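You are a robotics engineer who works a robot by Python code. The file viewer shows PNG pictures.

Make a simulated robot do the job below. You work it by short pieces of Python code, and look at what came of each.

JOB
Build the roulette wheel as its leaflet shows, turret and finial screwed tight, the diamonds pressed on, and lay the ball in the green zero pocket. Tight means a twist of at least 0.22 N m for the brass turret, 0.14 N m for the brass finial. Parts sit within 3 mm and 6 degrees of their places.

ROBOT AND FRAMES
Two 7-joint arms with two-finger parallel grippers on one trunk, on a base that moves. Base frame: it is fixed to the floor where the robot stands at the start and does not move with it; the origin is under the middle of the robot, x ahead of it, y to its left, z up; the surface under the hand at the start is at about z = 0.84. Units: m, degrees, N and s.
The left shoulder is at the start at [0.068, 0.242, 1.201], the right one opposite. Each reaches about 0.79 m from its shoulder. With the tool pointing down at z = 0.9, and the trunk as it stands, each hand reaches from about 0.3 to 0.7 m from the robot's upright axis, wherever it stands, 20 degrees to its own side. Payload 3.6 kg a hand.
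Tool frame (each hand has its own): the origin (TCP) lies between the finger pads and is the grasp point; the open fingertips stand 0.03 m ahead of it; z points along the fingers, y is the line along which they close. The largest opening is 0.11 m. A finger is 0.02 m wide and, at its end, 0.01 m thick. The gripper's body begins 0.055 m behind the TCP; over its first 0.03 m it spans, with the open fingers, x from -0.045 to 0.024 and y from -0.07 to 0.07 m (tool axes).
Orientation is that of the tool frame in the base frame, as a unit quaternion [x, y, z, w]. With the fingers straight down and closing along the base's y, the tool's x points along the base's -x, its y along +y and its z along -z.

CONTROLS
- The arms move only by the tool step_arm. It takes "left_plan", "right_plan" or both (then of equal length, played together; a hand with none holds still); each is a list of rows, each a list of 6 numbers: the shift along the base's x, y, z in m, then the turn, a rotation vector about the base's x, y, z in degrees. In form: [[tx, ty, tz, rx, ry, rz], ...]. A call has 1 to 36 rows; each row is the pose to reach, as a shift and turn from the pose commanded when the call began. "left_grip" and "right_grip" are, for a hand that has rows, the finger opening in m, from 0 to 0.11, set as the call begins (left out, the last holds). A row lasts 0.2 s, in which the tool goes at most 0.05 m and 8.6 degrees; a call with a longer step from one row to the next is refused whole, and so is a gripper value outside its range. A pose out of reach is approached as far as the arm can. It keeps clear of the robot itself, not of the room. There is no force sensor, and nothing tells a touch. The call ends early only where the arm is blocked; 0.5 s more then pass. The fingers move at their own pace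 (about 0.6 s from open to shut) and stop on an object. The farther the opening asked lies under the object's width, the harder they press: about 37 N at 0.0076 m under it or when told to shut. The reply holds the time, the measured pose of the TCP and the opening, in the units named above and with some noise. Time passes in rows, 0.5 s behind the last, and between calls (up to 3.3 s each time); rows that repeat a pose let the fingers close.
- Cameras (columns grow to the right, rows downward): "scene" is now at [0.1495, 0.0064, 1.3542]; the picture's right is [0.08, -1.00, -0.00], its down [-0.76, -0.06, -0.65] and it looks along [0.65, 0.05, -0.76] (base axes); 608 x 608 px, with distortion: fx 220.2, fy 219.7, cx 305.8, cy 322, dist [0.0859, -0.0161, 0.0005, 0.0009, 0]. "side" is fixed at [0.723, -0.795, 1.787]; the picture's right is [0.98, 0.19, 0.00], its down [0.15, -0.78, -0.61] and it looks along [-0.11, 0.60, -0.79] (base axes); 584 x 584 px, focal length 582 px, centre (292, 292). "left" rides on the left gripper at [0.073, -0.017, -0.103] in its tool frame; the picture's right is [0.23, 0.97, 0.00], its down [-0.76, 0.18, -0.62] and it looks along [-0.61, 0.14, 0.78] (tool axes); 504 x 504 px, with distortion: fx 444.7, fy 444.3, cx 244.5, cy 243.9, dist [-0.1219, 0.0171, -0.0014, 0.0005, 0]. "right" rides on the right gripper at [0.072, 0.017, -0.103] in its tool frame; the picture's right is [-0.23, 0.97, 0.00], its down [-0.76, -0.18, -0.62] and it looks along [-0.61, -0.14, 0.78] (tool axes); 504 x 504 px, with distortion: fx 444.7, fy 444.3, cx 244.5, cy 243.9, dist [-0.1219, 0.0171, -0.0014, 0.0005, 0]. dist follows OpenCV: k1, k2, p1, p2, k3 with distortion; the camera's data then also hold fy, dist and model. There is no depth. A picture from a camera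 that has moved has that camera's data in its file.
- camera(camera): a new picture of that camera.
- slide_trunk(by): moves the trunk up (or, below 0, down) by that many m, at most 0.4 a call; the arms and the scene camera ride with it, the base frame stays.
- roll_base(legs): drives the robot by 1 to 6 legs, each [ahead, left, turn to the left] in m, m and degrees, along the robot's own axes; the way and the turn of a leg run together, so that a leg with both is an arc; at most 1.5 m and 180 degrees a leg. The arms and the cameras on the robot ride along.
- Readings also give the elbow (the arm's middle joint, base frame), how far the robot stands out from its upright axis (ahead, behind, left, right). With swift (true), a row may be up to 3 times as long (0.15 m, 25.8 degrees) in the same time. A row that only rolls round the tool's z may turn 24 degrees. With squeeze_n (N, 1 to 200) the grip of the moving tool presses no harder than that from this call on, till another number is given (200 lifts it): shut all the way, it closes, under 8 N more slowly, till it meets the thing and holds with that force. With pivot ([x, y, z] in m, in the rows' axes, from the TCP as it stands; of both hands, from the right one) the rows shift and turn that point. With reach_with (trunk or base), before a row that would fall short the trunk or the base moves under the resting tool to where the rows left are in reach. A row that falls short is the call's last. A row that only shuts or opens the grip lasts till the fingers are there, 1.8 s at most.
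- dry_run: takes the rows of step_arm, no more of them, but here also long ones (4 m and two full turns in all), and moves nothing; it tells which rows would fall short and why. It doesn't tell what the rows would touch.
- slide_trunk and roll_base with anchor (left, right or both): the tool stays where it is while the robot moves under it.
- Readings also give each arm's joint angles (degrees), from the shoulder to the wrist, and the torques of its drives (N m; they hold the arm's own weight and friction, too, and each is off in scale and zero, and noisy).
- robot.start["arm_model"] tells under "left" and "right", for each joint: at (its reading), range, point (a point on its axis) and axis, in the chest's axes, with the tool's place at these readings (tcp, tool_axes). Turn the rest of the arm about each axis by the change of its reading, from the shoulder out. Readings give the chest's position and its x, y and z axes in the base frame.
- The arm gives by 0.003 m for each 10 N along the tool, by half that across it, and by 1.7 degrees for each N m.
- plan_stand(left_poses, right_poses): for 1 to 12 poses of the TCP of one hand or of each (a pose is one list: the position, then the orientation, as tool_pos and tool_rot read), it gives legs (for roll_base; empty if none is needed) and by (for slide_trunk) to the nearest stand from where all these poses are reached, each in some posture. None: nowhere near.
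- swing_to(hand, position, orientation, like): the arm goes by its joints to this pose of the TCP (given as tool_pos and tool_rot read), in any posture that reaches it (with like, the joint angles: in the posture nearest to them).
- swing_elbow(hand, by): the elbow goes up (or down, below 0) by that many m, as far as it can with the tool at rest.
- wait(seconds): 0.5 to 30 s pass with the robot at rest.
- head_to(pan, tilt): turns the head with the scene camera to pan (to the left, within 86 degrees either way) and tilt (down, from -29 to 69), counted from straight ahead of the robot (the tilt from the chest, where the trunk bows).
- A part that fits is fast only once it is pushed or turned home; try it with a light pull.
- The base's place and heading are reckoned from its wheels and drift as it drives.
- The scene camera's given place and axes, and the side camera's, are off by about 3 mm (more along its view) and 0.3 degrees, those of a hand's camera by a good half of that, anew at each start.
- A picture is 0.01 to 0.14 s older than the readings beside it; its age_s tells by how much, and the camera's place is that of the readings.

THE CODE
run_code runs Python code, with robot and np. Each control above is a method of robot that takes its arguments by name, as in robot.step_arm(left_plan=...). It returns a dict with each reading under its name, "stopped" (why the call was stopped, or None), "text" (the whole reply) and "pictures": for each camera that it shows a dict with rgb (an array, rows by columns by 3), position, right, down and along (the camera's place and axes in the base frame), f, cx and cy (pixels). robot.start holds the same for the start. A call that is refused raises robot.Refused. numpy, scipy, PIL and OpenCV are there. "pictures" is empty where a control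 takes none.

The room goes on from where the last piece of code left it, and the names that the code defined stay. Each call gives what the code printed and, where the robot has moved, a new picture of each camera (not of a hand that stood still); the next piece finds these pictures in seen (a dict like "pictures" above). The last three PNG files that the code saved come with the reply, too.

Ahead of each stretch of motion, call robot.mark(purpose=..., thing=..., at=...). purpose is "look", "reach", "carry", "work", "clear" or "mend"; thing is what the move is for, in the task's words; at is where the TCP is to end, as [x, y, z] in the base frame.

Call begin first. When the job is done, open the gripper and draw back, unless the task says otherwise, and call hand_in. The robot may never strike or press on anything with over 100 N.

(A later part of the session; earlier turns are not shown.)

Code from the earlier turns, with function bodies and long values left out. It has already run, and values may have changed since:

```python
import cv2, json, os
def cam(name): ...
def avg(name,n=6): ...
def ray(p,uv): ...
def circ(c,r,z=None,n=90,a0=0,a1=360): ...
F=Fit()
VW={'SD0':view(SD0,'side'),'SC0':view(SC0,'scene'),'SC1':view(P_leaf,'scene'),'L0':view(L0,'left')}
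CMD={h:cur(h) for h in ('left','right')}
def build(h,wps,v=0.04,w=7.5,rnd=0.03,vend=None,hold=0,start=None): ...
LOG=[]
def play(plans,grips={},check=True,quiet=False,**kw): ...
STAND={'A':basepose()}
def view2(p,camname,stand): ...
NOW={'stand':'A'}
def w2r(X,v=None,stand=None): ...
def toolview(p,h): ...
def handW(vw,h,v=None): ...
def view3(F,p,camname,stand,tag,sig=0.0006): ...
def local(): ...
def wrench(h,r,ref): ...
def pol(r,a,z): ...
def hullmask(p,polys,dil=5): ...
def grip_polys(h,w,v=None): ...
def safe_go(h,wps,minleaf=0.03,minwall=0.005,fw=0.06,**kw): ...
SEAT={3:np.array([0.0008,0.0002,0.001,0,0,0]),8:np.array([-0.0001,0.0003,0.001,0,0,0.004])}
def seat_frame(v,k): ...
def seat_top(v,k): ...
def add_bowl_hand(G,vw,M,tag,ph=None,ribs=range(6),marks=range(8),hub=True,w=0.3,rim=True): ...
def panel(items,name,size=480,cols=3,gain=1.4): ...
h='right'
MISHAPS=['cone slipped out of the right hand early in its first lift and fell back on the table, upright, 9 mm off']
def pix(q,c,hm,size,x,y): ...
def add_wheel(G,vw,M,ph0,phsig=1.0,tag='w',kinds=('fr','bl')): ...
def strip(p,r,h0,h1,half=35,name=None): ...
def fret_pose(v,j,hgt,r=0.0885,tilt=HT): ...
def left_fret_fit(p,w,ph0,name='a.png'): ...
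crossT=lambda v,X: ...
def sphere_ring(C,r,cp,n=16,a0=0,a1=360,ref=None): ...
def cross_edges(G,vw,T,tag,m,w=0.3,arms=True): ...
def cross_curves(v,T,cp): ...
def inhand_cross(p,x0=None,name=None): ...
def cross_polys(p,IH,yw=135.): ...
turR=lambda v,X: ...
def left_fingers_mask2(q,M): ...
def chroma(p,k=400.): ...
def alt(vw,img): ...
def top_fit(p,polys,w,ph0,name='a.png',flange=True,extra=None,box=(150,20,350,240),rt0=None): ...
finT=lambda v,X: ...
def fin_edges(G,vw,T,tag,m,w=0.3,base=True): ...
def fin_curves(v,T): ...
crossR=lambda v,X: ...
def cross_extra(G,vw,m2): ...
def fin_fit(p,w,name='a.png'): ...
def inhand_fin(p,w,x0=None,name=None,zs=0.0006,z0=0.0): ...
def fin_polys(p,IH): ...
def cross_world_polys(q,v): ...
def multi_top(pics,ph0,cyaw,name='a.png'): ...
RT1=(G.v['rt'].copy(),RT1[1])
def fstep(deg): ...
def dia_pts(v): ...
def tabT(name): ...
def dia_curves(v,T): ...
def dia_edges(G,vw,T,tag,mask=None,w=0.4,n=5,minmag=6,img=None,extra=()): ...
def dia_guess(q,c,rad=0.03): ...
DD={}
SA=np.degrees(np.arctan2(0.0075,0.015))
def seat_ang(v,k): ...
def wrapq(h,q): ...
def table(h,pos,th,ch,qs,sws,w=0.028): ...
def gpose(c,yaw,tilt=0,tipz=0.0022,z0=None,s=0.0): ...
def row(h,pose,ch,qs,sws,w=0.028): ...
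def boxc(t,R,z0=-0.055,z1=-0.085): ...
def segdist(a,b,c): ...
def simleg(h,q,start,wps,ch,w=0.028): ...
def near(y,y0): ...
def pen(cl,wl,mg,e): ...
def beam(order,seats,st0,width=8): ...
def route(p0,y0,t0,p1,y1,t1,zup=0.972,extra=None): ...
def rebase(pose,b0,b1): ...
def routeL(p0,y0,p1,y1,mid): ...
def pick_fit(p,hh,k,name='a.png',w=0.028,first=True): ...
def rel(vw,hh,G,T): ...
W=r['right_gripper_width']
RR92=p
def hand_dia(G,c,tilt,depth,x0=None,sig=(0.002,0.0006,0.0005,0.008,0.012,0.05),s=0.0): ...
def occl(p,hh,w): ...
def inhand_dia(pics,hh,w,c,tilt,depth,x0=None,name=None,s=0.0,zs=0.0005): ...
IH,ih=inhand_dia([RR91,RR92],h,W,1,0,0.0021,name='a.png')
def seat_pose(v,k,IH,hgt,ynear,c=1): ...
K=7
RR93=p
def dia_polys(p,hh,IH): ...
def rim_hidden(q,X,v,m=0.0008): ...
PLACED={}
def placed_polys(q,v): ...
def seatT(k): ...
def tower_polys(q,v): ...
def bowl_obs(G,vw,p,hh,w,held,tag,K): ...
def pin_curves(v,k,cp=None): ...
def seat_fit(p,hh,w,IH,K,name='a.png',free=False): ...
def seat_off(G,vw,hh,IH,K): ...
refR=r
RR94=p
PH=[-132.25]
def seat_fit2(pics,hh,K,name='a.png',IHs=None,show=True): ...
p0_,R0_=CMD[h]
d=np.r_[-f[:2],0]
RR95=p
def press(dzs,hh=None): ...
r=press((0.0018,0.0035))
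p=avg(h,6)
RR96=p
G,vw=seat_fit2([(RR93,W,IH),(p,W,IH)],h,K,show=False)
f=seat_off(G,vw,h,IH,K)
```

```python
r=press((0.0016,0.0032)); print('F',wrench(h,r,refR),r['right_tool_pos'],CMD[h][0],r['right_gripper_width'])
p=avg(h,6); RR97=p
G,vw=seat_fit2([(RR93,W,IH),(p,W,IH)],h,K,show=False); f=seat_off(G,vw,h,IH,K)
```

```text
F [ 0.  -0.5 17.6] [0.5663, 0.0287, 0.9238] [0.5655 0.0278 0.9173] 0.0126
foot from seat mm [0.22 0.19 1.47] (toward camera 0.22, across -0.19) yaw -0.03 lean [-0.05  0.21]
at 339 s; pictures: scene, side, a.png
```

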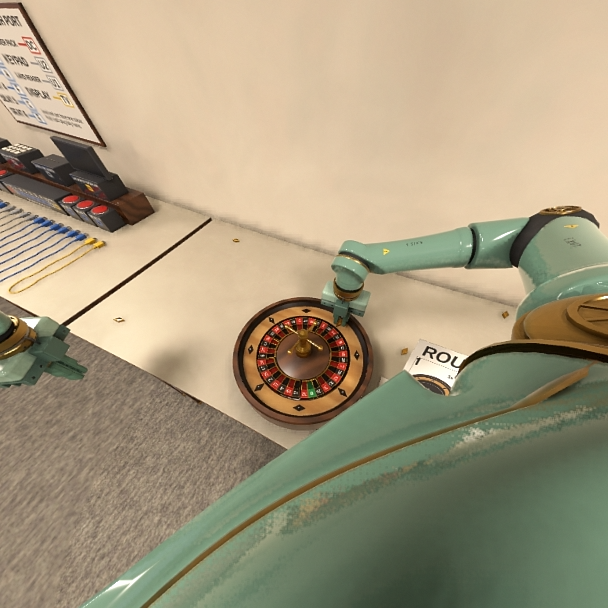

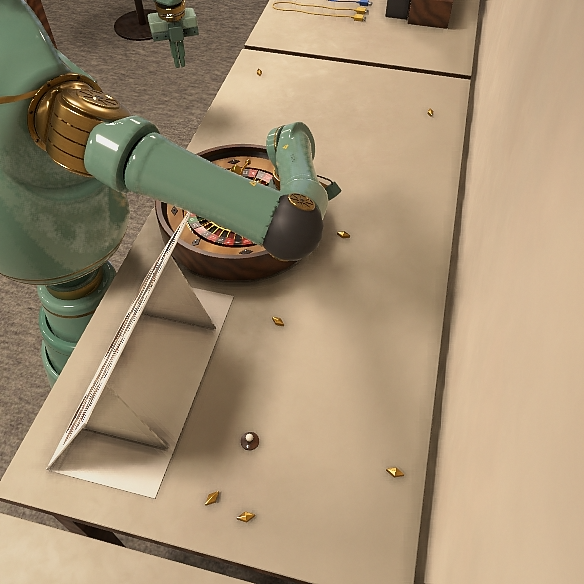

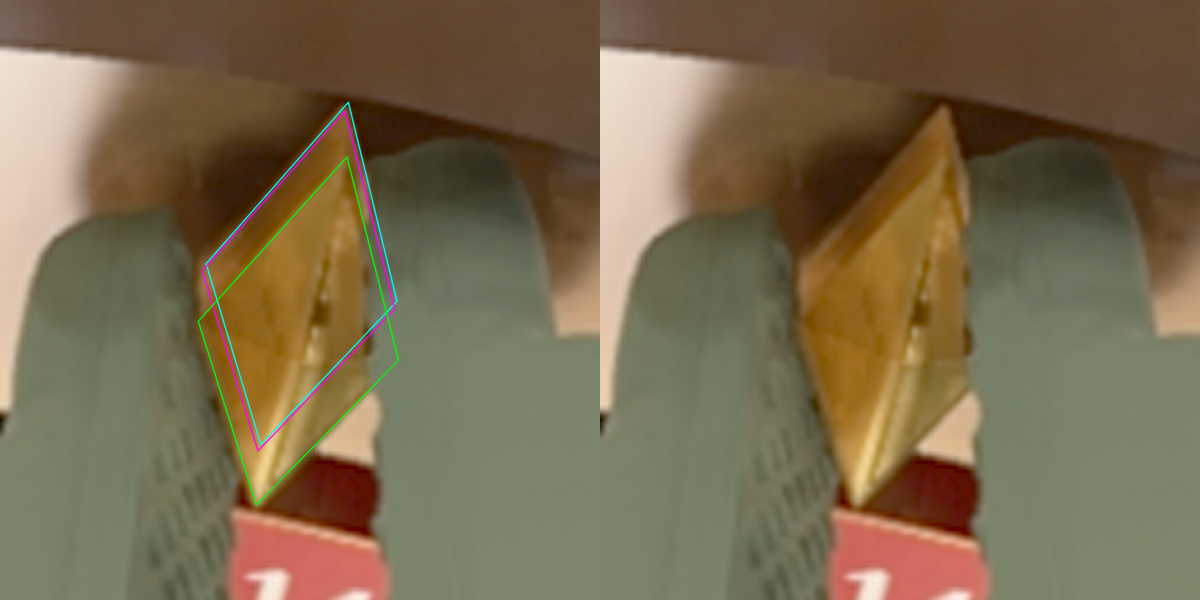

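```python
r=press((0.0022,0.0044)); print('F',wrench(h,r,refR),r['right_tool_pos'],CMD[h][0],r['right_gripper_width'])
p=avg(h,6); RR98=p
G,vw=seat_fit2([(RR93,W,IH),(p,W,IH)],h,K,show=False); f=seat_off(G,vw,h,IH,K)
def shift_px(a,b,box):
    x0,y0,x1,y1=box; A=cv2.cvtColor(a['rgb'],cv2.COLOR_RGB2GRAY).astype(np.float32); Bm=cv2.cvtColor(b['rgb'],cv2.COLOR_RGB2GRAY).astype(np.float32)
    M=np.array([[1,0,x0],[0,1,y0]],np.float32); _,M=cv2.findTransformECC(A[y0:y1,x0:x1],Bm,M,cv2.MOTION_TRANSLATION,(3,100,1e-6),None,1); return (M[:,2]-[x0,y0]).round(2)
for a,b in [(RR95,RR96),(RR96,RR97),(RR97,RR98)]: print('numbers',shift_px(a,b,(40,215,125,260)),'diamond',shift_px(a,b,(236,180,260,218)),'finger',shift_px(a,b,(290,170,330,200)))
```

```text
F [ 1.1 -1.8 27.1] [0.565, 0.03, 0.9224] [0.5655 0.0278 0.9129] 0.0128
foot from seat mm [ 0.18 -0.02  0.5 ] (toward camera 0.18, across 0.01) yaw -0.17 lean [-0.34  0.01]
numbers [0.47 0.38] diamond [-0.16  0.46] finger [0.02 0.07]
numbers [0.03 0.3 ] diamond [0.   0.12] finger [0.02 0.01]
numbers [-0.58  1.42] diamond [-0.06  1.61] finger [0.68 0.36]
at 339 s; pictures: scene, side, a.png
```

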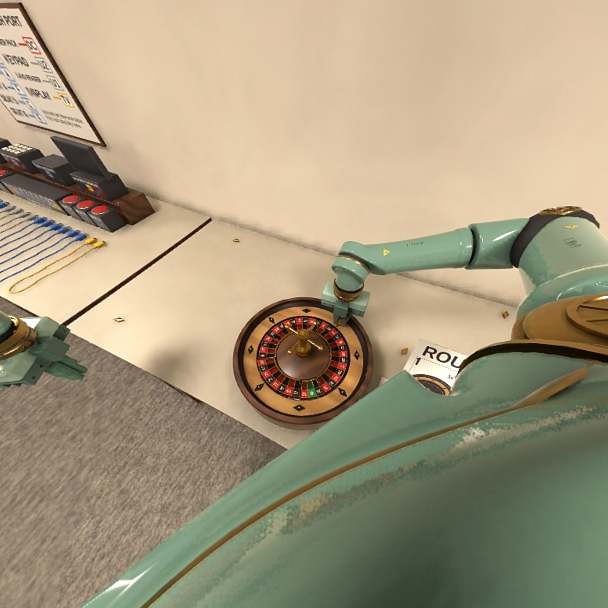

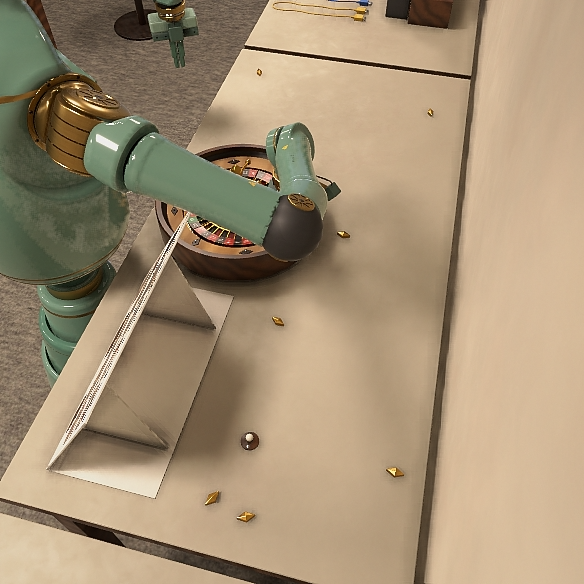

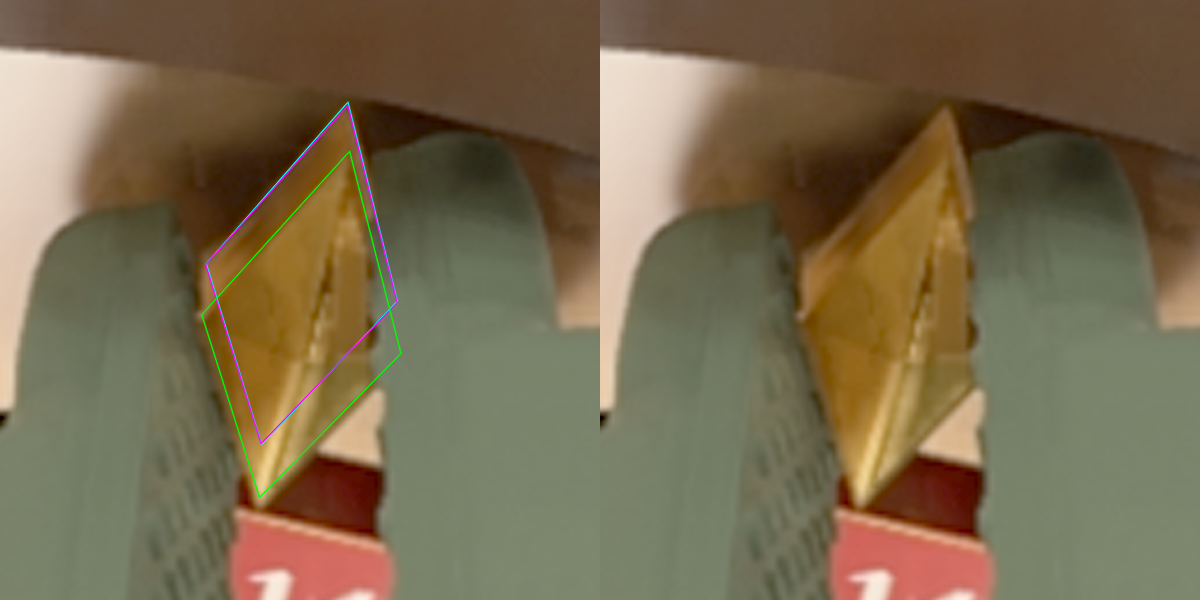

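```python
r=press((-0.005,-0.009,-0.0113)); print('F',wrench(h,r,refR),r['right_tool_pos'],CMD[h][0],r['right_gripper_width'])
p=avg(h,6); RR99=p
G,vw=seat_fit2([(RR93,W,IH),(p,W,IH)],h,K,show=False); f=seat_off(G,vw,h,IH,K)
for a,b in [(RR98,RR99),(RR95,RR99)]: print('numbers',shift_px(a,b,(40,215,125,260)),'diamond',shift_px(a,b,(236,180,260,218)),'finger',shift_px(a,b,(290,170,330,200)))
```

```text
F [ 1.9  2.1 -2.6] [0.5651, 0.0301, 0.9223] [0.5655 0.0278 0.9242] 0.0127
foot from seat mm [ 0.09 -0.02  0.19] (toward camera 0.09, across 0.02) yaw -0.18 lean [-0.16  0.17]
numbers [-0.24  0.42] diamond [0.03 0.19] finger [-0.49  0.15]
numbers [-0.41  2.53] diamond [-0.18  2.37] finger [0.26 0.54]
at 340 s; pictures: scene, side, a.png
```

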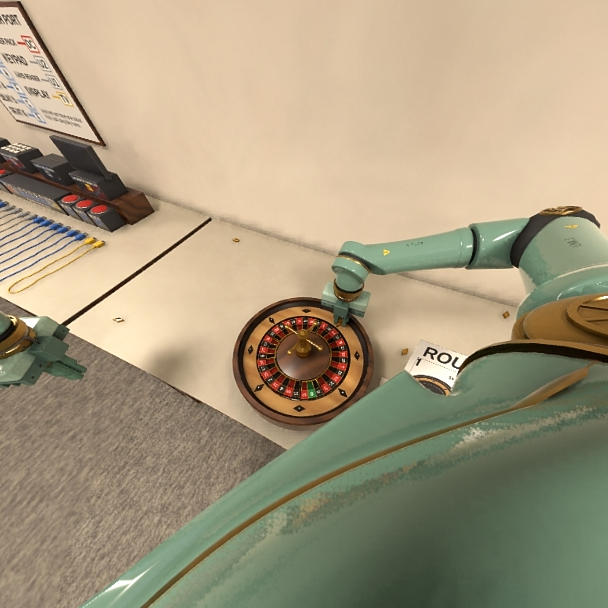

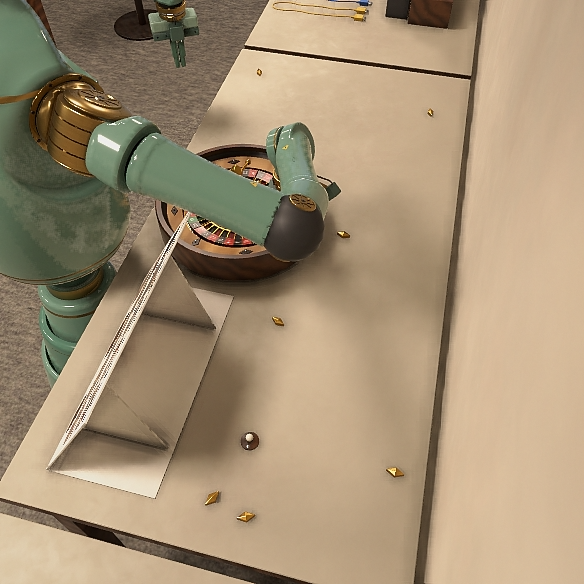

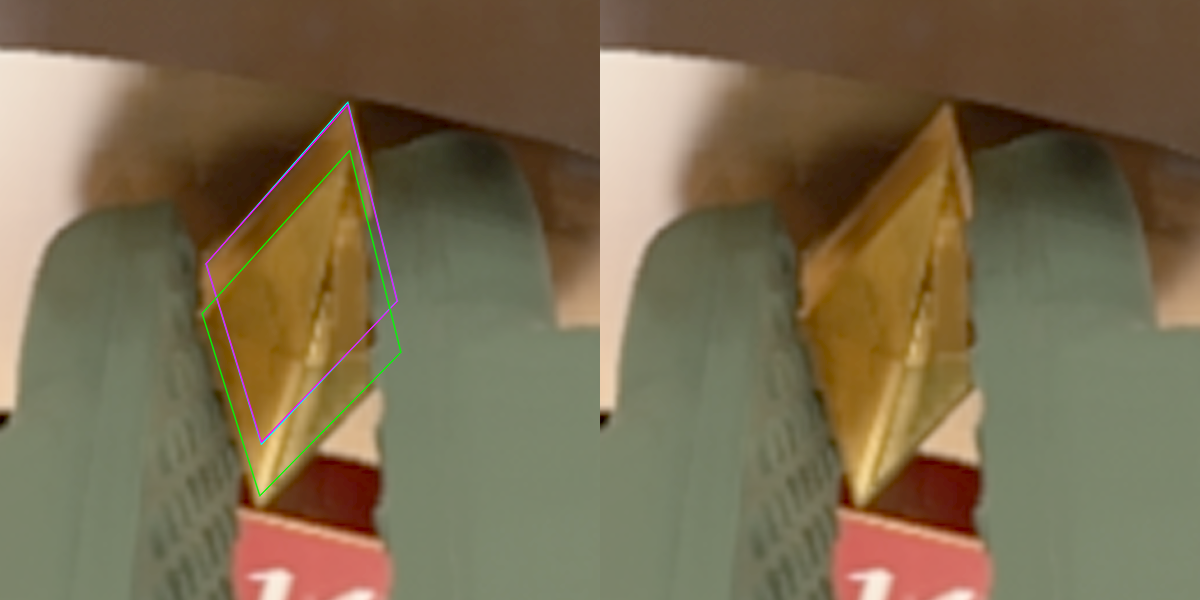

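```python
r=press((-0.001,)); print('F',wrench(h,r,refR),r['right_tool_pos'],CMD[h][0],r['right_gripper_width'])
p=avg(h,6); RR100=p
for a,b in [(RR99,RR100),(RR95,RR100)]: print('numbers',shift_px(a,b,(40,215,125,260)),'diamond',shift_px(a,b,(236,180,260,218)),'finger',shift_px(a,b,(290,170,330,200)))
print([ (l['right_joint torques'],l['right_tool_pos'][2]) for l in LOG[-8:]])
```

```text
F [ 1.6  1.3 -2. ] [0.5656, 0.0287, 0.9274] [0.5655 0.0278 0.9252] 0.0127
numbers [ 0.77 -4.82] diamond [ 1.73 -3.68] finger [-0.38 -0.69]
numbers [ 0.28 -2.38] diamond [ 1.79 -1.27] finger [-0.17 -0.25]
[([8.75, 5.48, 7.14, 1.92, -0.03, -0.21, -0.04], 0.9529), ([9.46, 4.41, 6.81, 1.56, -0.18, -0.19, -0.01], 0.9266), ([8.51, 5.84, 6.34, 2.09, -0.06, -0.16, 0.0], 0.9238), ([6.06, 3.86, 4.26, 1.76, 0.02, -0.3, 0.05], 0.9239), ([3.37, 4.61, 2.27, 0.58, -0.22, -0.44, -0.05], 0.9238), ([0.96, 2.61, -0.21, -0.32, -0.08, -0.48, -0.02], 0.9224), ([8.68, 5.56, 6.86, 2.77, 0.31, 0.05, -0.04], 0.9223), ([9.42, 5.14, 6.76, 2.14, 0.3, -0.07, -0.04], 0.9274)]
at 341 s; pictures: scene, side
```

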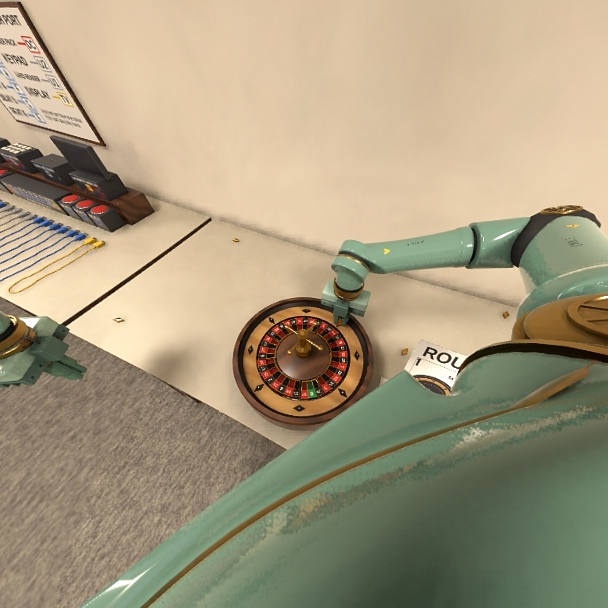

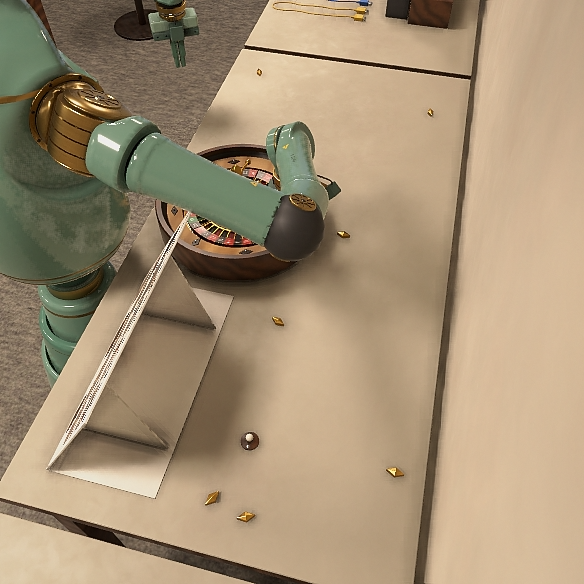

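```python
panel([(toolview(x,h)(F.v),[],np.array([0,0,0.028]),0.021) for x in (RR94,RR95,RR98,RR99,RR100,cam(h))],'a.png',size=500,cols=3,gain=1.8)
G,vw=seat_fit2([(RR93,W,IH),(RR100,W,IH)],h,K,show=False,name='b.png'); f=seat_off(G,vw,h,IH,K)
```

```text
foot from seat mm [-0.35 -0.25  3.04] (toward camera -0.35, across 0.25) yaw -0.15 lean [-0.15  0.21]
at 341 s; pictures: a.png, b.png
```

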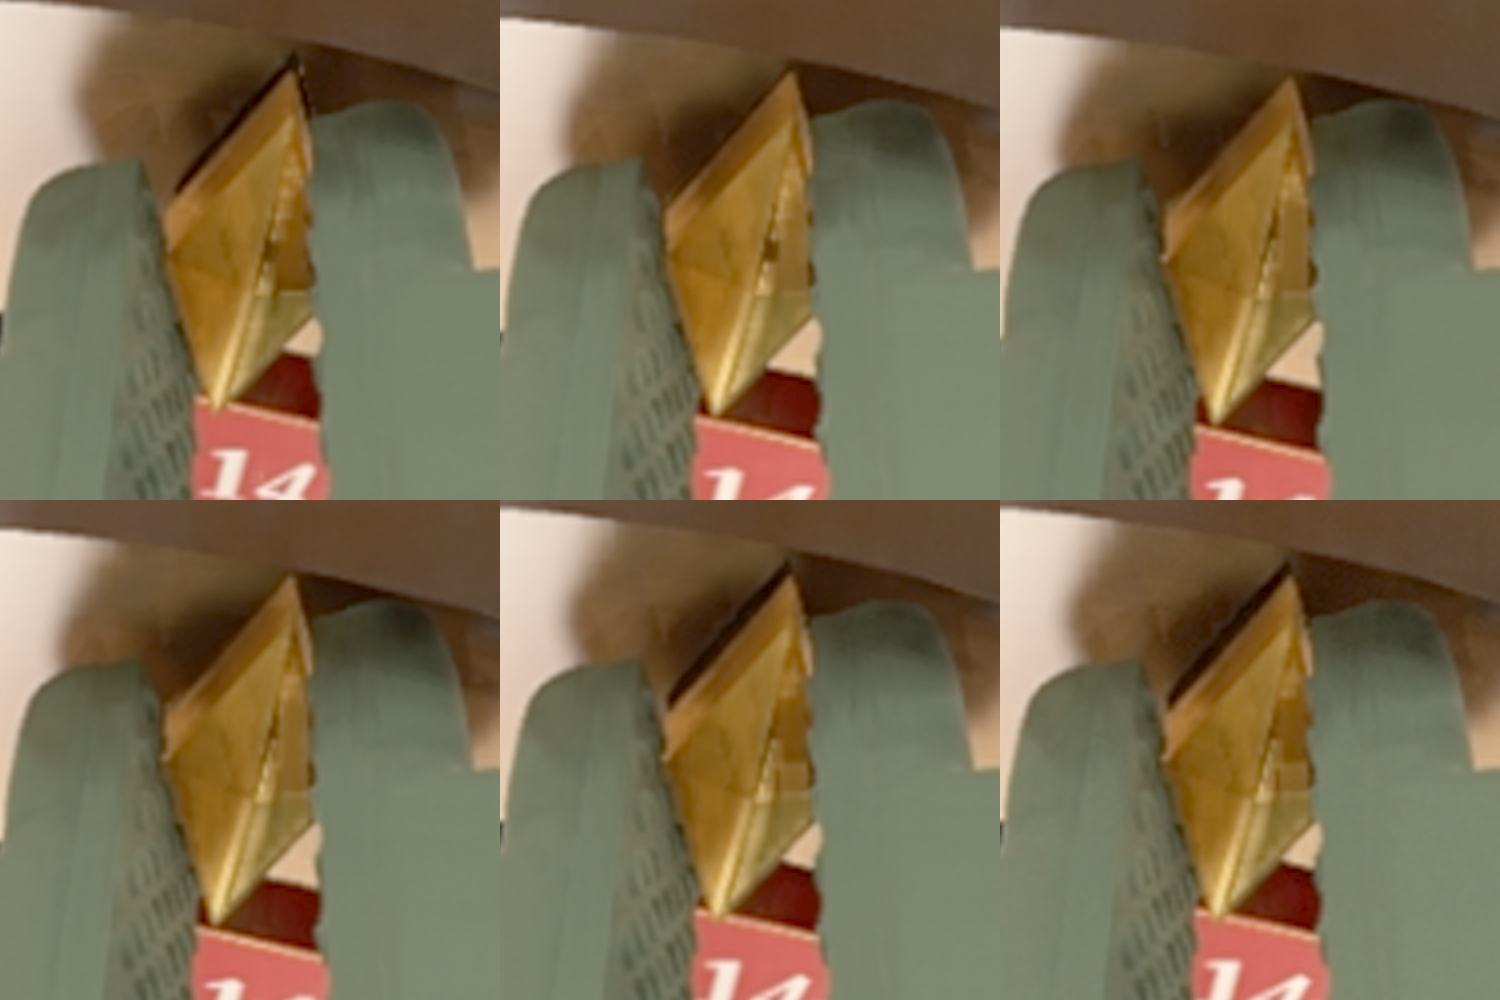

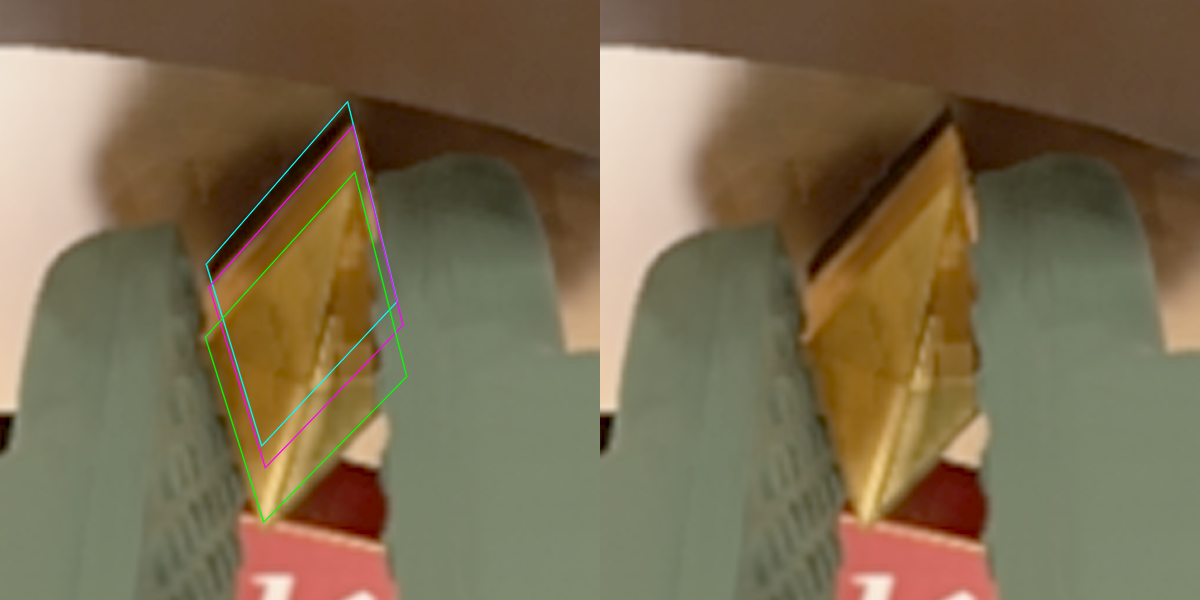

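```python
MISHAPS.append('first diamond: my own test pull (about 8 N) lifted it 2 mm up its pin; pressed back')
robot.mark(purpose='mend',thing='diamond',at=[float(x) for x in CMD[h][0]-[0,0,0.005]])
def tcp_of(p,hh): 
    return handW(view2(p,hh,NOW['stand']),hh,F.v)[0]
p=avg(h,4); print('now',tcp_of(p,h),CMD[h][0]); base=p; SER=[]
for i in range(4):
    r=press((0.001,0.001)); p=avg(h,4); SER.append(p)
    print('cmd %.4f'%CMD[h][0][2],'tcp',r['right_tool_pos'][2],'F',wrench(h,r,refR),'numbers',shift_px(base,p,(40,215,125,260)))
panel([(toolview(x,h)(F.v),[],np.array([0,0,0.028]),0.021) for x in [base]+SER],'a.png',size=500,cols=3,gain=1.8)
```

```text
now [0.5651 0.029  0.9249] [0.5655 0.0278 0.9252]
cmd 0.9242 tcp 0.9246 F [1.1 3.2 0.3] numbers [-0.65  1.  ]
cmd 0.9232 tcp 0.9237 F [1.2 3.7 1.7] numbers [-1.35  2.53]
cmd 0.9222 tcp 0.9235 F [1.4 4.  0.8] numbers [-1.48  2.95]
cmd 0.9212 tcp 0.9224 F [-1.   3.1  3.8] numbers [-1.83  4.47]
at 343 s; pictures: scene, side, a.png
```

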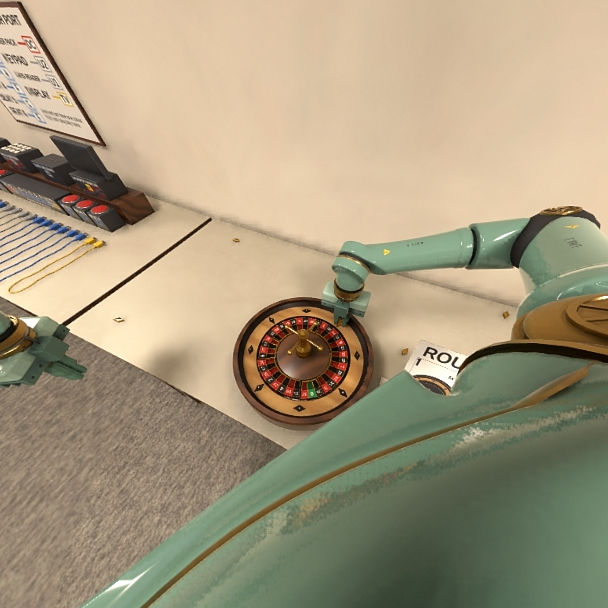

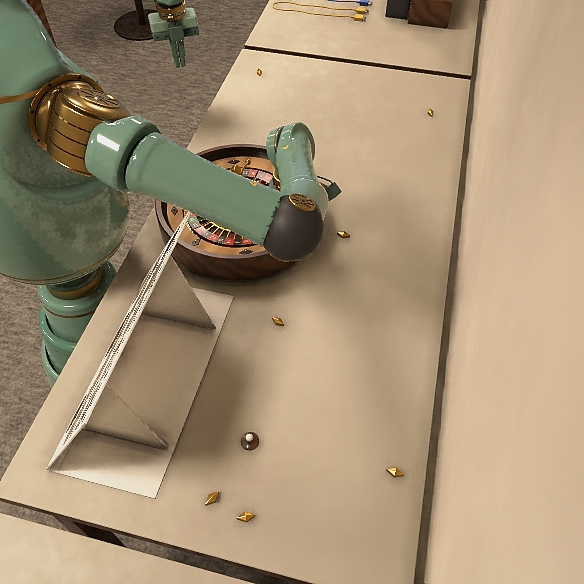

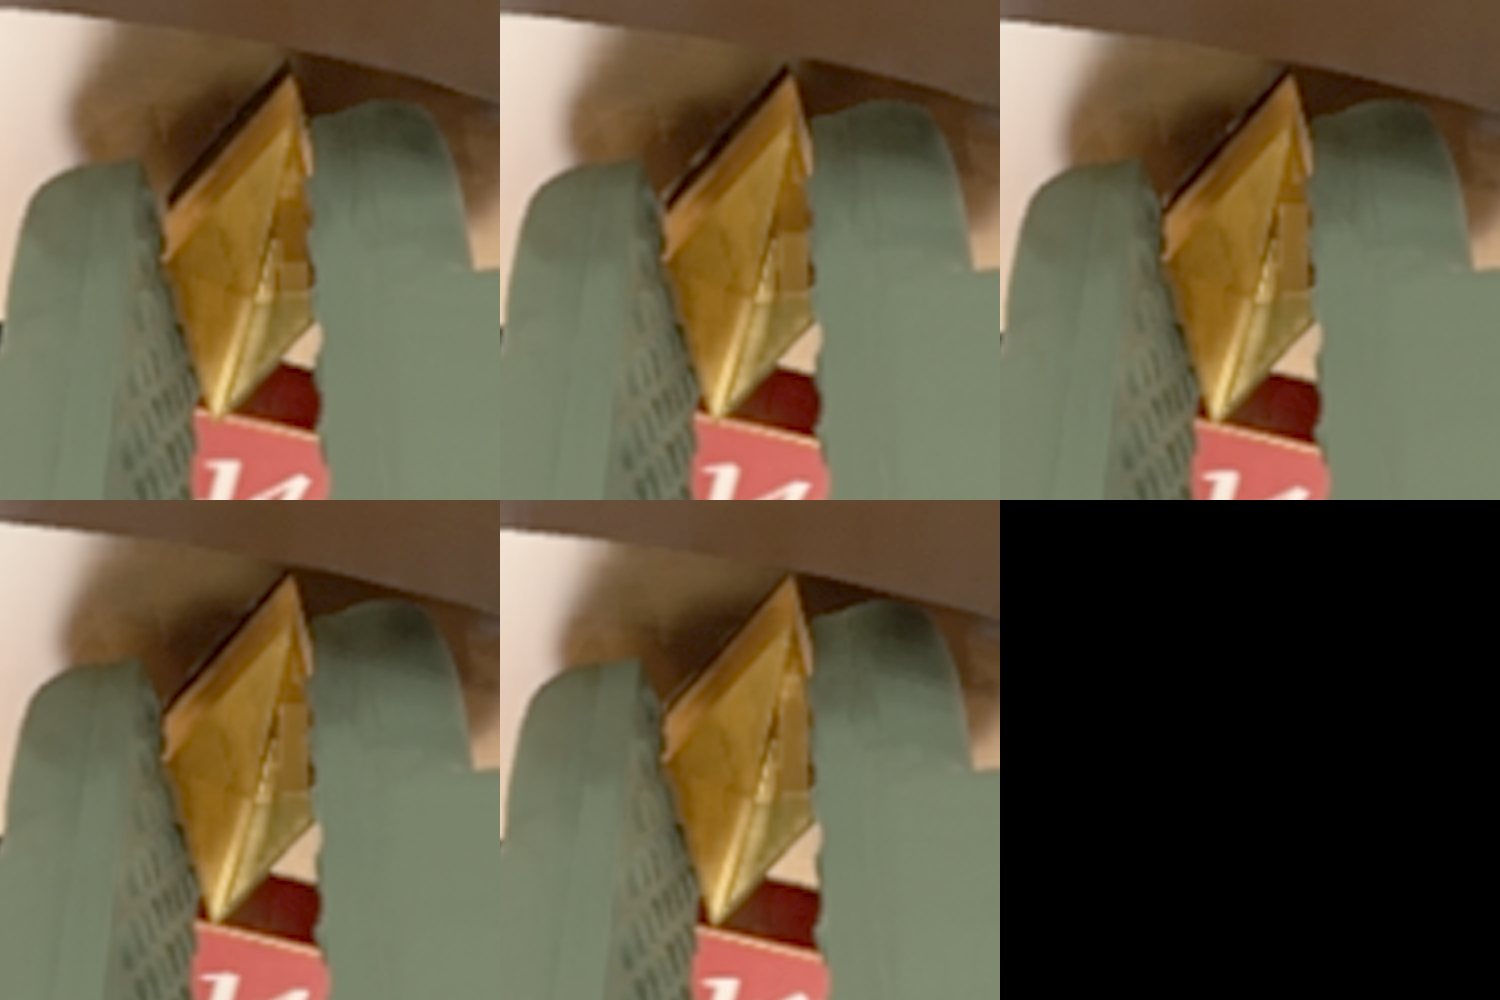

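```python
robot.mark(purpose='work',thing='diamond',at=[float(x) for x in CMD[h][0]])
r=press((0.002,0.0038,0.0038,0.0015,-0.0003)); print('F',wrench(h,r,refR),r['right_tool_pos'],CMD[h][0]); p=avg(h,4); RR101=p; print(shift_px(base,p,(40,215,125,260)))
p0_,R0_=CMD[h]; robot.mark(purpose='clear',thing='diamond',at=[float(x) for x in p0_+[0,0,0.035]])
r=play({h:[(p0_+[0,0,0.0006],R0_)]*2+build(h,[(p0_+[0,0,0.012],R0_,0.008),(p0_+[0,0,0.036],R0_,0.02)])},{h:0.0185})
p=avg(h,6); RR102=p; PLACED[K]=4
G,vw=seat_fit2([(p,0.0185,None)],h,K,name=None); v=G.v; q=vw(v)
panel([(q,dia_curves(v,seatT(K)),seat_frame(v,K)[0]+[0,0,0.003],0.022),(q,[],seat_frame(v,K)[0]+[0,0,0.003],0.022)],'a.png',size=700,gain=1.6)
```

```text
F [0.5 0.8 2.4] [0.566, 0.0281, 0.9223] [0.5655 0.0278 0.9215]
[-1.76  4.72]
right pos [0.565  0.0298 0.9579] yaw -180.0 z-axis [ 0.002 -0.006 -1.   ] w 0.0188 err mm [-0.5  2.   0.4] 
   q [66.0, 68.8, -81.0, 120.3, -137.1, 96.1, 77.9] tau [8.38, 4.58, 6.52, 1.53, -0.1, -0.12, -0.01] elbow [0.6205, -0.2476, 1.2098]
t 345.9 base [0.0958, -0.0886, 54.6] chest [0.1112, -0.0643, 1.2726] stopped: None
 0in n35 0.32/+0.32; 0out n39 0.26/+0.04; 0rim n2 0.06/+0.03; 0mk n30 0.34/+0.34; w0_6 n12 0.09/+0.03; w0_9 n57 0.15/+0.05;
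n [-0.31  0.1  -1.04  1.04  1.05 -0.22] sd [1.43 1.43 1.24 0.39 0.33 0.34] rimi [0.1655] phx [-131.7941] rt [-0.0007  0.0003  0.0003  0.0025  0.0015]
at 346 s; pictures: scene, right, side, a.png
```

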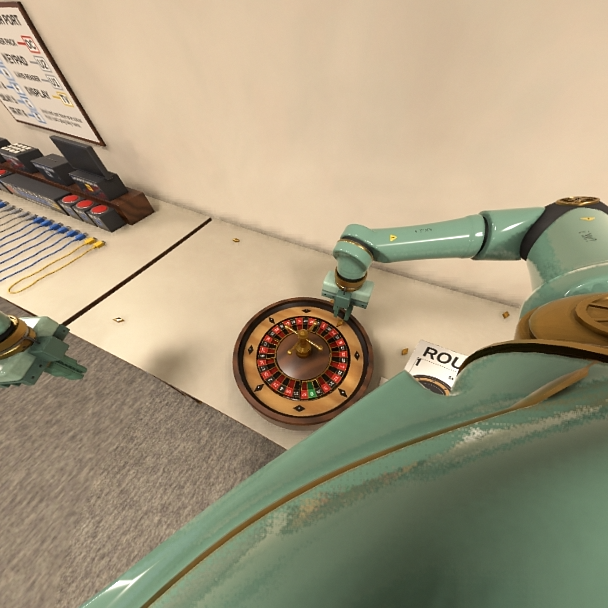

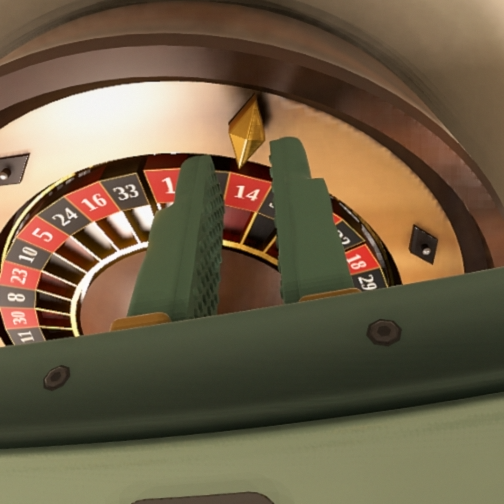

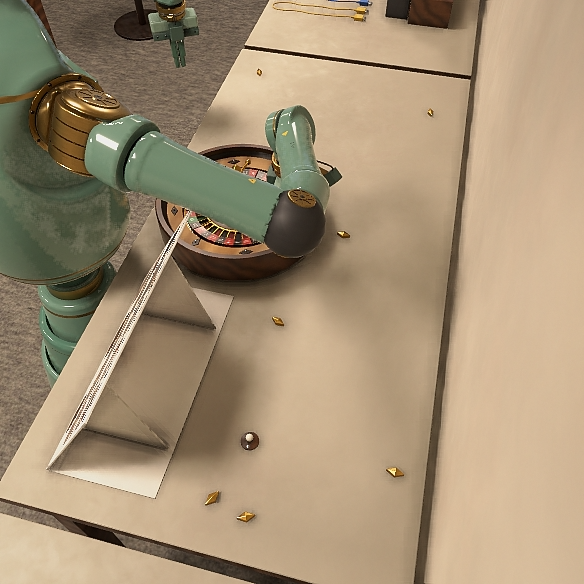

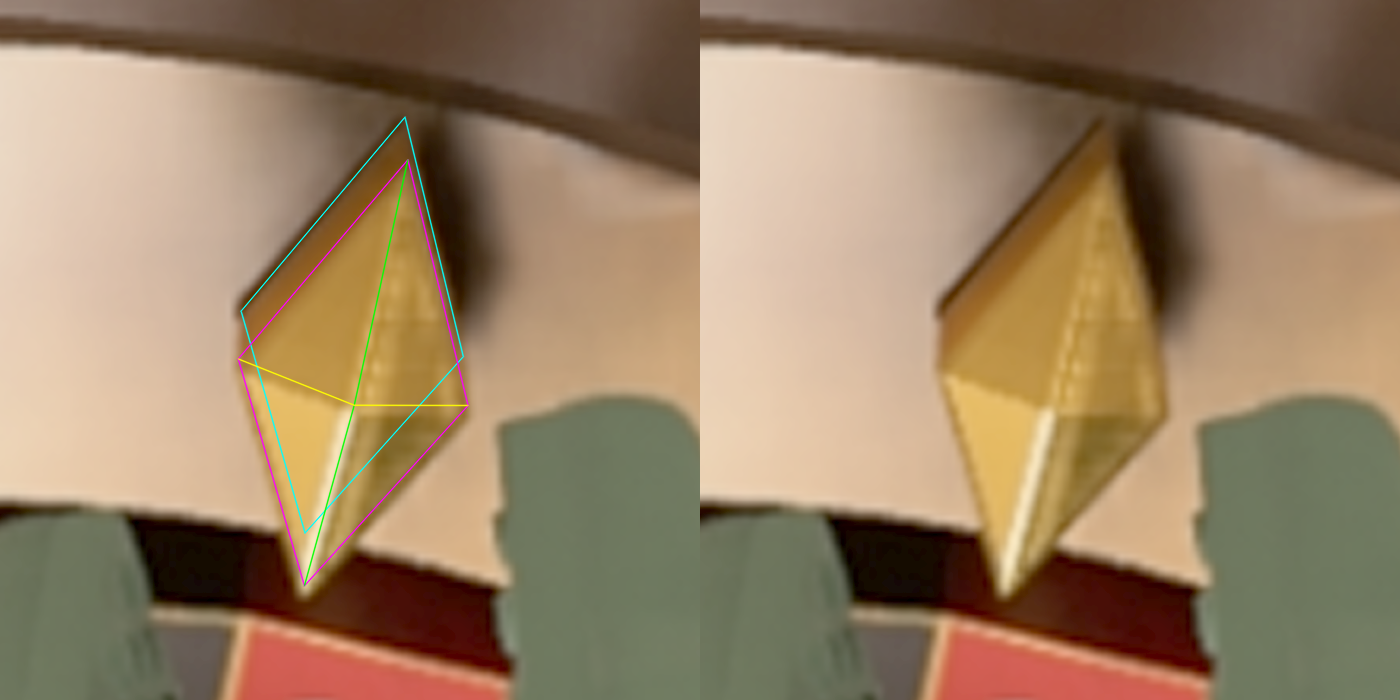

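```python
HOME=0.0014; PH[0]=-131.75
G=local(); G.par('ri',[0.167,0.913],[0.003,0.003]); G.par('ro',[0.176,0.913],[0.003,0.003]); G.par('tk',[0.169,0.897],[0.003,0.003]); G.par('rt',RT1[0].copy(),[0.0005,0.0005,0.0004,0.004,0.004]); views={}
for n,st in [('RR102','R3'),('RR93','R3'),('RR25','R2'),('RR23','R2'),('RR16','R'),('RR12','R'),('RR13','R'),('RR17','R')]:
    pp=globals()[n]; base_vw=VW.get(n)
    if base_vw is not None:
        # which stand was it registered with
        st=min(STAND,key=lambda s:np.linalg.norm(view2(pp,'right',s)(F.v)['position']-base_vw(F.v)['position']) if 'd_'+s in F.v else 9)
    views[n]=view3(G,pp,'right',st,'y'+n,0.0012); print(n,st,end='; ')
    bowl_obs(G,views[n],pp,'right',0.02,[],n,7 if n!='RR102' else 0) if n in('RR102','RR93') else add_bowl_hand(G,views[n],hullmask(pp,grip_polys('right',0.04)+grip_polys('right',0.02),4),n,None,hub=False)
G.solve((5,2.5,1.2),show=False); v=G.v; GR=G
items=[]
for n,a in [('RR102',-62),('RR102',-50),('RR25',66),('RR23',66),('RR16',-30),('RR12',112)]:
    q=views[n](v); cs=[circ(v['B'],*v['ap_out'],n=40,a0=a-15,a1=a+15),circ(v['B'],*v['tk'],n=40,a0=a-15,a1=a+15),circ(v['B'],*v['ri'],n=40,a0=a-15,a1=a+15),circ(v['B'],*v['ro'],n=40,a0=a-15,a1=a+15)]
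    items.append((q,cs,np.r_[v['B'],0]+pol(0.167,a,0.902),0.024))
panel(items,'a.png',size=520,cols=3,gain=2.0)
```

```text
RR102 R3; RR93 R3; RR25 A2; RR23 A; RR16 R; RR12 R; RR13 R; RR17 R2;
at 346 s; pictures: a.png
```

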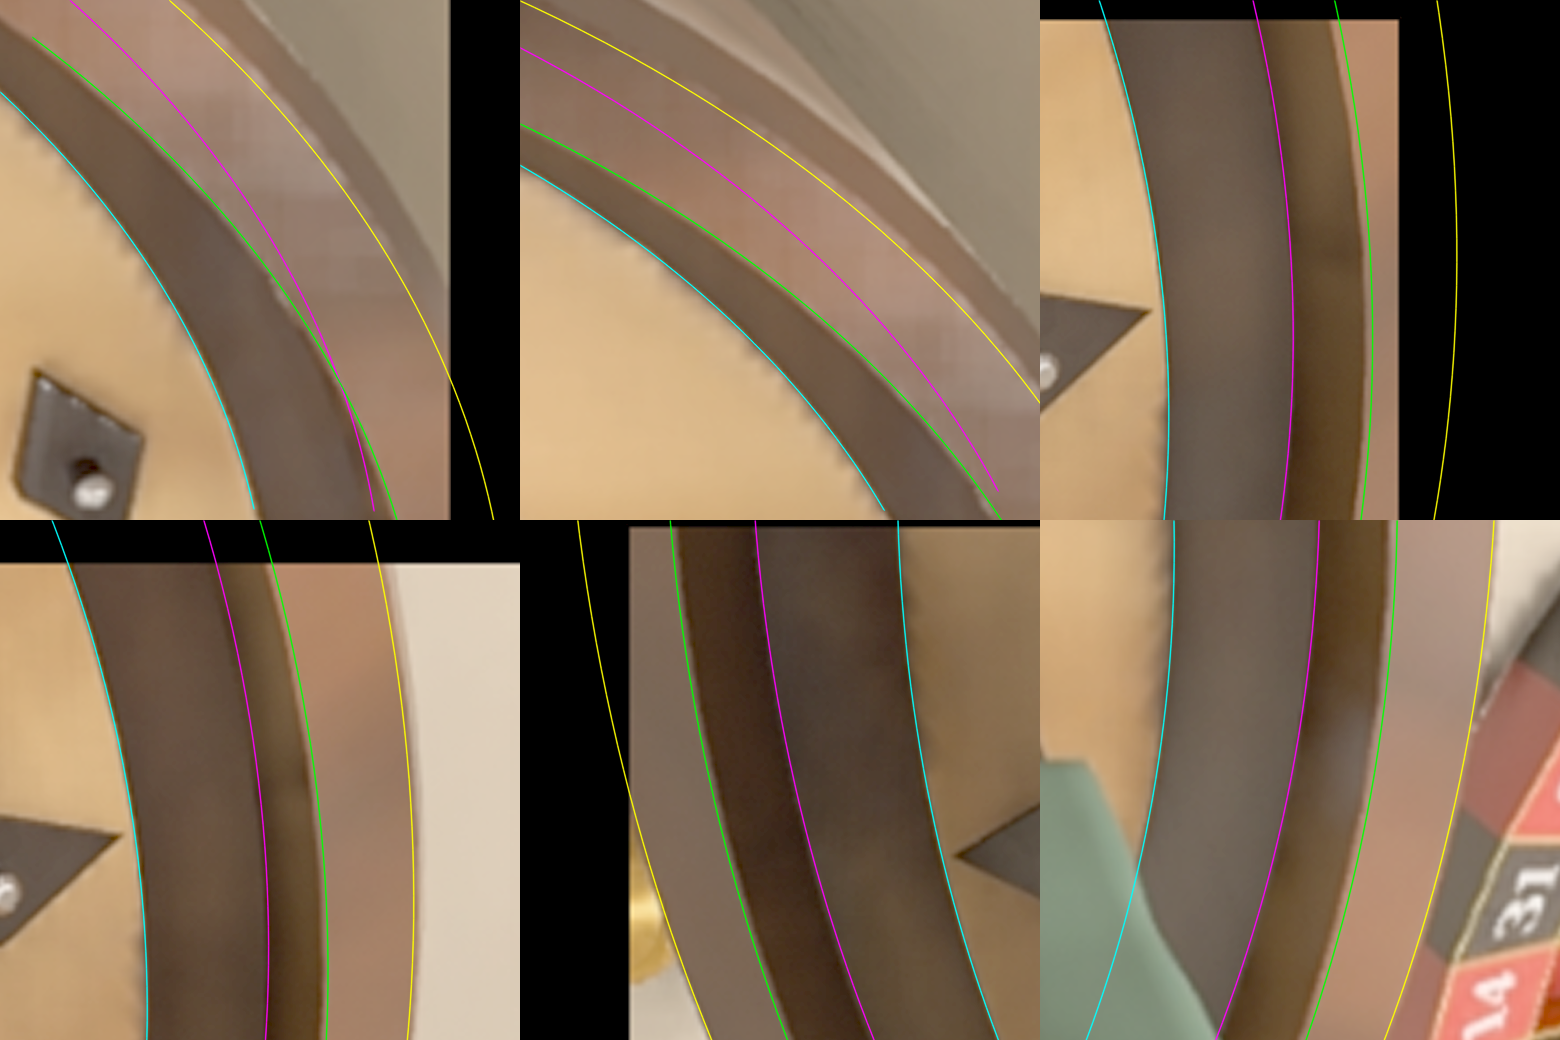

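```python
tvv=toolview(RR92,h)(F.v); c0=np.array([0,0,0.028])
def on_x(q,uv,x):
    d=ray(q,np.array(uv,float)); d=np.asarray(d).reshape(-1); return q['position']+d*(x-q['position'][0])/d[0]
for nm,xy in [('pad tip R',(1125,200)),('tip outer R',(1262,190)),('outer R',(1285,240)),('step in R',(1310,374)),('step out R',(1366,374)),('up R',(1398,490)),('pad tip L',(920,243)),('outer L',(790,300)),('step in L',(762,478)),('step out L',(702,497))]:
    uv=pix(tvv,c0,0.025,700,*xy); print(nm,[(on_x(tvv,uv,x)*1e3).round(1) for x in (0.0097,)])
def bowl_top(r):
    return np.where(r<0.125,0.884,np.where(r<0.158,0.8864+(r-0.125)*0.127,np.where(r<0.1668,0.8906+0.66*(r-0.158),np.where(r<0.181,0.913,0.8393))))
def finger_gap(t_,R_,w):
    P=np.array([[x,s*(w/2+y),0.030] for x in (-0.01,0.01) for y in (0,0.0102) for s in (-1,1)]); X=t_+R_.apply(P); rr=np.hypot(*(X[:,:2]-F.v['B']).T); a=(X[:,2]-bowl_top(rr)).min()
    P=np.array([[x,s*(w/2+y),z] for x in (-0.0102,0.0102) for y,z in ((0.0102,0.028),(0.0102,0.02),(0.0102,0.012),(0.0138,0.012),(0.0145,0.004),(0.016,-0.01)) for s in (-1,1)]); X=t_+R_.apply(P); rr=np.hypot(*(X[:,:2]-F.v['B']).T)
    return round(a*1e3,1),round(float(np.maximum(0.1668-rr,X[:,2]-0.913).min())*1e3,1)
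for k,y,c in [(7,-179,1),(1,-89,1),(0,-44,1),(0,136,1),(2,-187,-1),(2,-7,-1),(3,-52,-1)]:
    for t in (0,12):
        out=[]
        for s in (-0.004,-0.002,0,0.002,0.004):
            g=gpose(seat_frame(F.v,k)[0],y,t,tipz=0.0024+(0.0008 if t else 0),z0=0.8904+HOME,s=s); out.append(finger_gap(*g,0.0175))
        print(k,y,t,out)
```

```text
pad tip R [array([ 9.7,  7.5, 29.5])]
tip outer R [array([ 9.7, 16.8, 26.7])]
outer R [array([ 9.7, 17.7, 18.9])]
step in R [array([ 9.7, 17.6,  2. ])]
step out R [array([ 9.7, 20.8,  0.8])]
up R [array([  9.7,  21. , -11.3])]
pad tip L [array([ 9.7, -7.2, 29.7])]
outer L [array([  9.7, -16.3,  25.3])]
step in L [array([  9.7, -15.7,   2.7])]
step out L [array([  9.7, -19.4,   1.9])]
7 -179 0 [(np.float64(-0.0), 1.3), (np.float64(1.1), 3.0), (np.float64(2.3), 4.7), (np.float64(3.4), 6.4), (np.float64(3.8), 7.7)]
7 -179 12 [(np.float64(-1.2), -1.7), (np.float64(-0.0), 0.0), (np.float64(1.1), 1.7), (np.float64(2.2), 3.4), (np.float64(2.5), 5.1)]
1 -89 0 [(np.float64(-0.0), 1.3), (np.float64(1.1), 3.0), (np.float64(2.3), 4.7), (np.float64(3.4), 6.4), (np.float64(3.8), 7.7)]
1 -89 12 [(np.float64(-1.2), -1.7), (np.float64(-0.0), 0.0), (np.float64(1.1), 1.7), (np.float64(2.2), 3.4), (np.float64(2.5), 5.1)]
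0 -44 0 [(np.float64(1.1), 1.8), (np.float64(0.6), 0.9), (np.float64(-0.0), 0.0), (np.float64(-0.6), -0.8), (np.float64(-1.2), -0.8)]
0 -44 12 [(np.float64(2.8), 3.4), (np.float64(2.7), 2.6), (np.float64(2.6), 1.7), (np.float64(2.3), 1.7), (np.float64(1.7), 1.7)]
0 136 0 [(np.float64(-1.2), -0.8), (np.float64(-0.6), -0.8), (np.float64(-0.0), 0.0), (np.float64(0.6), 0.9), (np.float64(1.1), 1.8)]
0 136 12 [(np.float64(-2.5), -2.5), (np.float64(-1.8), -2.5), (np.float64(-1.2), -1.6), (np.float64(-0.6), -0.7), (np.float64(-0.1), 0.2)]
2 -187 0 [(np.float64(1.1), 1.7), (np.float64(0.6), 0.9), (np.float64(-0.0), -0.0), (np.float64(-0.6), -0.8), (np.float64(-1.2), -0.8)]
2 -187 12 [(np.float64(2.8), 3.3), (np.float64(2.7), 2.5), (np.float64(2.6), 1.7), (np.float64(2.3), 1.7), (np.float64(1.7), 1.7)]
2 -7 0 [(np.float64(-1.2), -0.8), (np.float64(-0.6), -0.8), (np.float64(-0.0), -0.0), (np.float64(0.6), 0.9), (np.float64(1.1), 1.7)]
2 -7 12 [(np.float64(-2.4), -2.5), (np.float64(-1.8), -2.5), (np.float64(-1.2), -1.6), (np.float64(-0.7), -0.7), (np.float64(-0.1), 0.2)]
3 -52 0 [(np.float64(0.1), 1.5), (np.float64(1.2), 3.2), (np.float64(2.4), 4.9), (np.float64(3.5), 6.6), (np.float64(3.8), 7.9)]
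3 -52 12 [(np.float64(-1.1), -1.6), (np.float64(0.1), 0.2), (np.float64(1.2), 1.9), (np.float64(2.3), 3.6), (np.float64(2.5), 5.3)]
at 346 s; pictures: none, as the robot has not moved
```

```python
HOME=0.0010
def finger_gap(t_,R_,w):
    P=np.array([[x,s*(w/2+y),0.030] for x in (-0.01,0.01) for y in (0,0.0102) for s in (-1,1)]); X=t_+R_.apply(P); rr=np.hypot(*(X[:,:2]-F.v['B']).T); a=(X[:,2]-bowl_top(rr)).min()
    P=np.array([[x,s*(w/2+y),z] for x in (-0.0102,0.0102) for y,z in ((0.0104,0.028),(0.0104,0.02),(0.0104,0.012),(0.0104,0.004),(0.0145,0.003),(0.016,-0.01)) for s in (-1,1)]); X=t_+R_.apply(P); rr=np.hypot(*(X[:,:2]-F.v['B']).T)
    return float(round(a*1e3,1)),float(round(np.maximum(0.1668-rr,X[:,2]-0.913).min()*1e3,1))
def unwrap(y,y0): return y0+(y-y0+180)%360-180
def grip_yaw(k,c,ynear): return ynear+(DD[k][2]+c*SA-ynear+90)%180-90
JOB=dict(d=5,c=1,y=-180,t=0,s=0.001,tipz=0.0023,K=1,ys=-89)
def gtarget(J): return gpose(DD[J['d']],grip_yaw(J['d'],J['c'],J['y']),J['t'],tipz=J['tipz'],s=J['s'])
g=gtarget(JOB); gp=w2r(g[0]); p0_,R0_=CMD[h]
robot.mark(purpose='reach',thing='diamond',at=[float(x) for x in gp])
wps=[(np.array([0.578,-0.01,0.966]),R0_),(np.r_[gp[:2]+[0.002,0.03],0.955],g[1]),(gp+[0,0,0.024],g[1],0.022)]
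r=safe_go(h,wps,fw=0.028,grip=0.028,v=0.035,hold=1)
p=avg(h,4); RR103=p; G,vw=pick_fit(p,h,5); rel(vw,h,G,tabT('p'))
```

```text
model: leaf 0.086 wall 0.184 low 0.112 margin 11 j4 [  52.   99.  -95.  128. -134.   58.   76.]
right pos [ 0.5766 -0.1666  0.8961] yaw -177.9 z-axis [ 0.    -0.002 -1.   ] w 0.0279 err mm [-0.2  1.5  0.5] 
   q [50.1, 98.5, -93.3, 127.6, -134.3, 58.4, 76.7] tau [2.56, 8.57, 4.6, 1.31, -0.17, -0.07, -0.01] elbow [0.5666, -0.3798, 1.2803]
t 348.4 base [0.0958, -0.0886, 54.6] chest [0.1111, -0.0646, 1.2726] stopped: None
 d n38 0.13/-0.10;
diamond 5 [  0.5746  -0.1689 154.086 ] +- [0.0002 0.0001 0.9317] moved [-1.  -0.1 -1.5]
diamond foot in tool mm [-0.34  0.7  54.79] tip corners over table [24.79 24.79] yaw -178.0
at 348 s; pictures: scene, right, side, a.png
```

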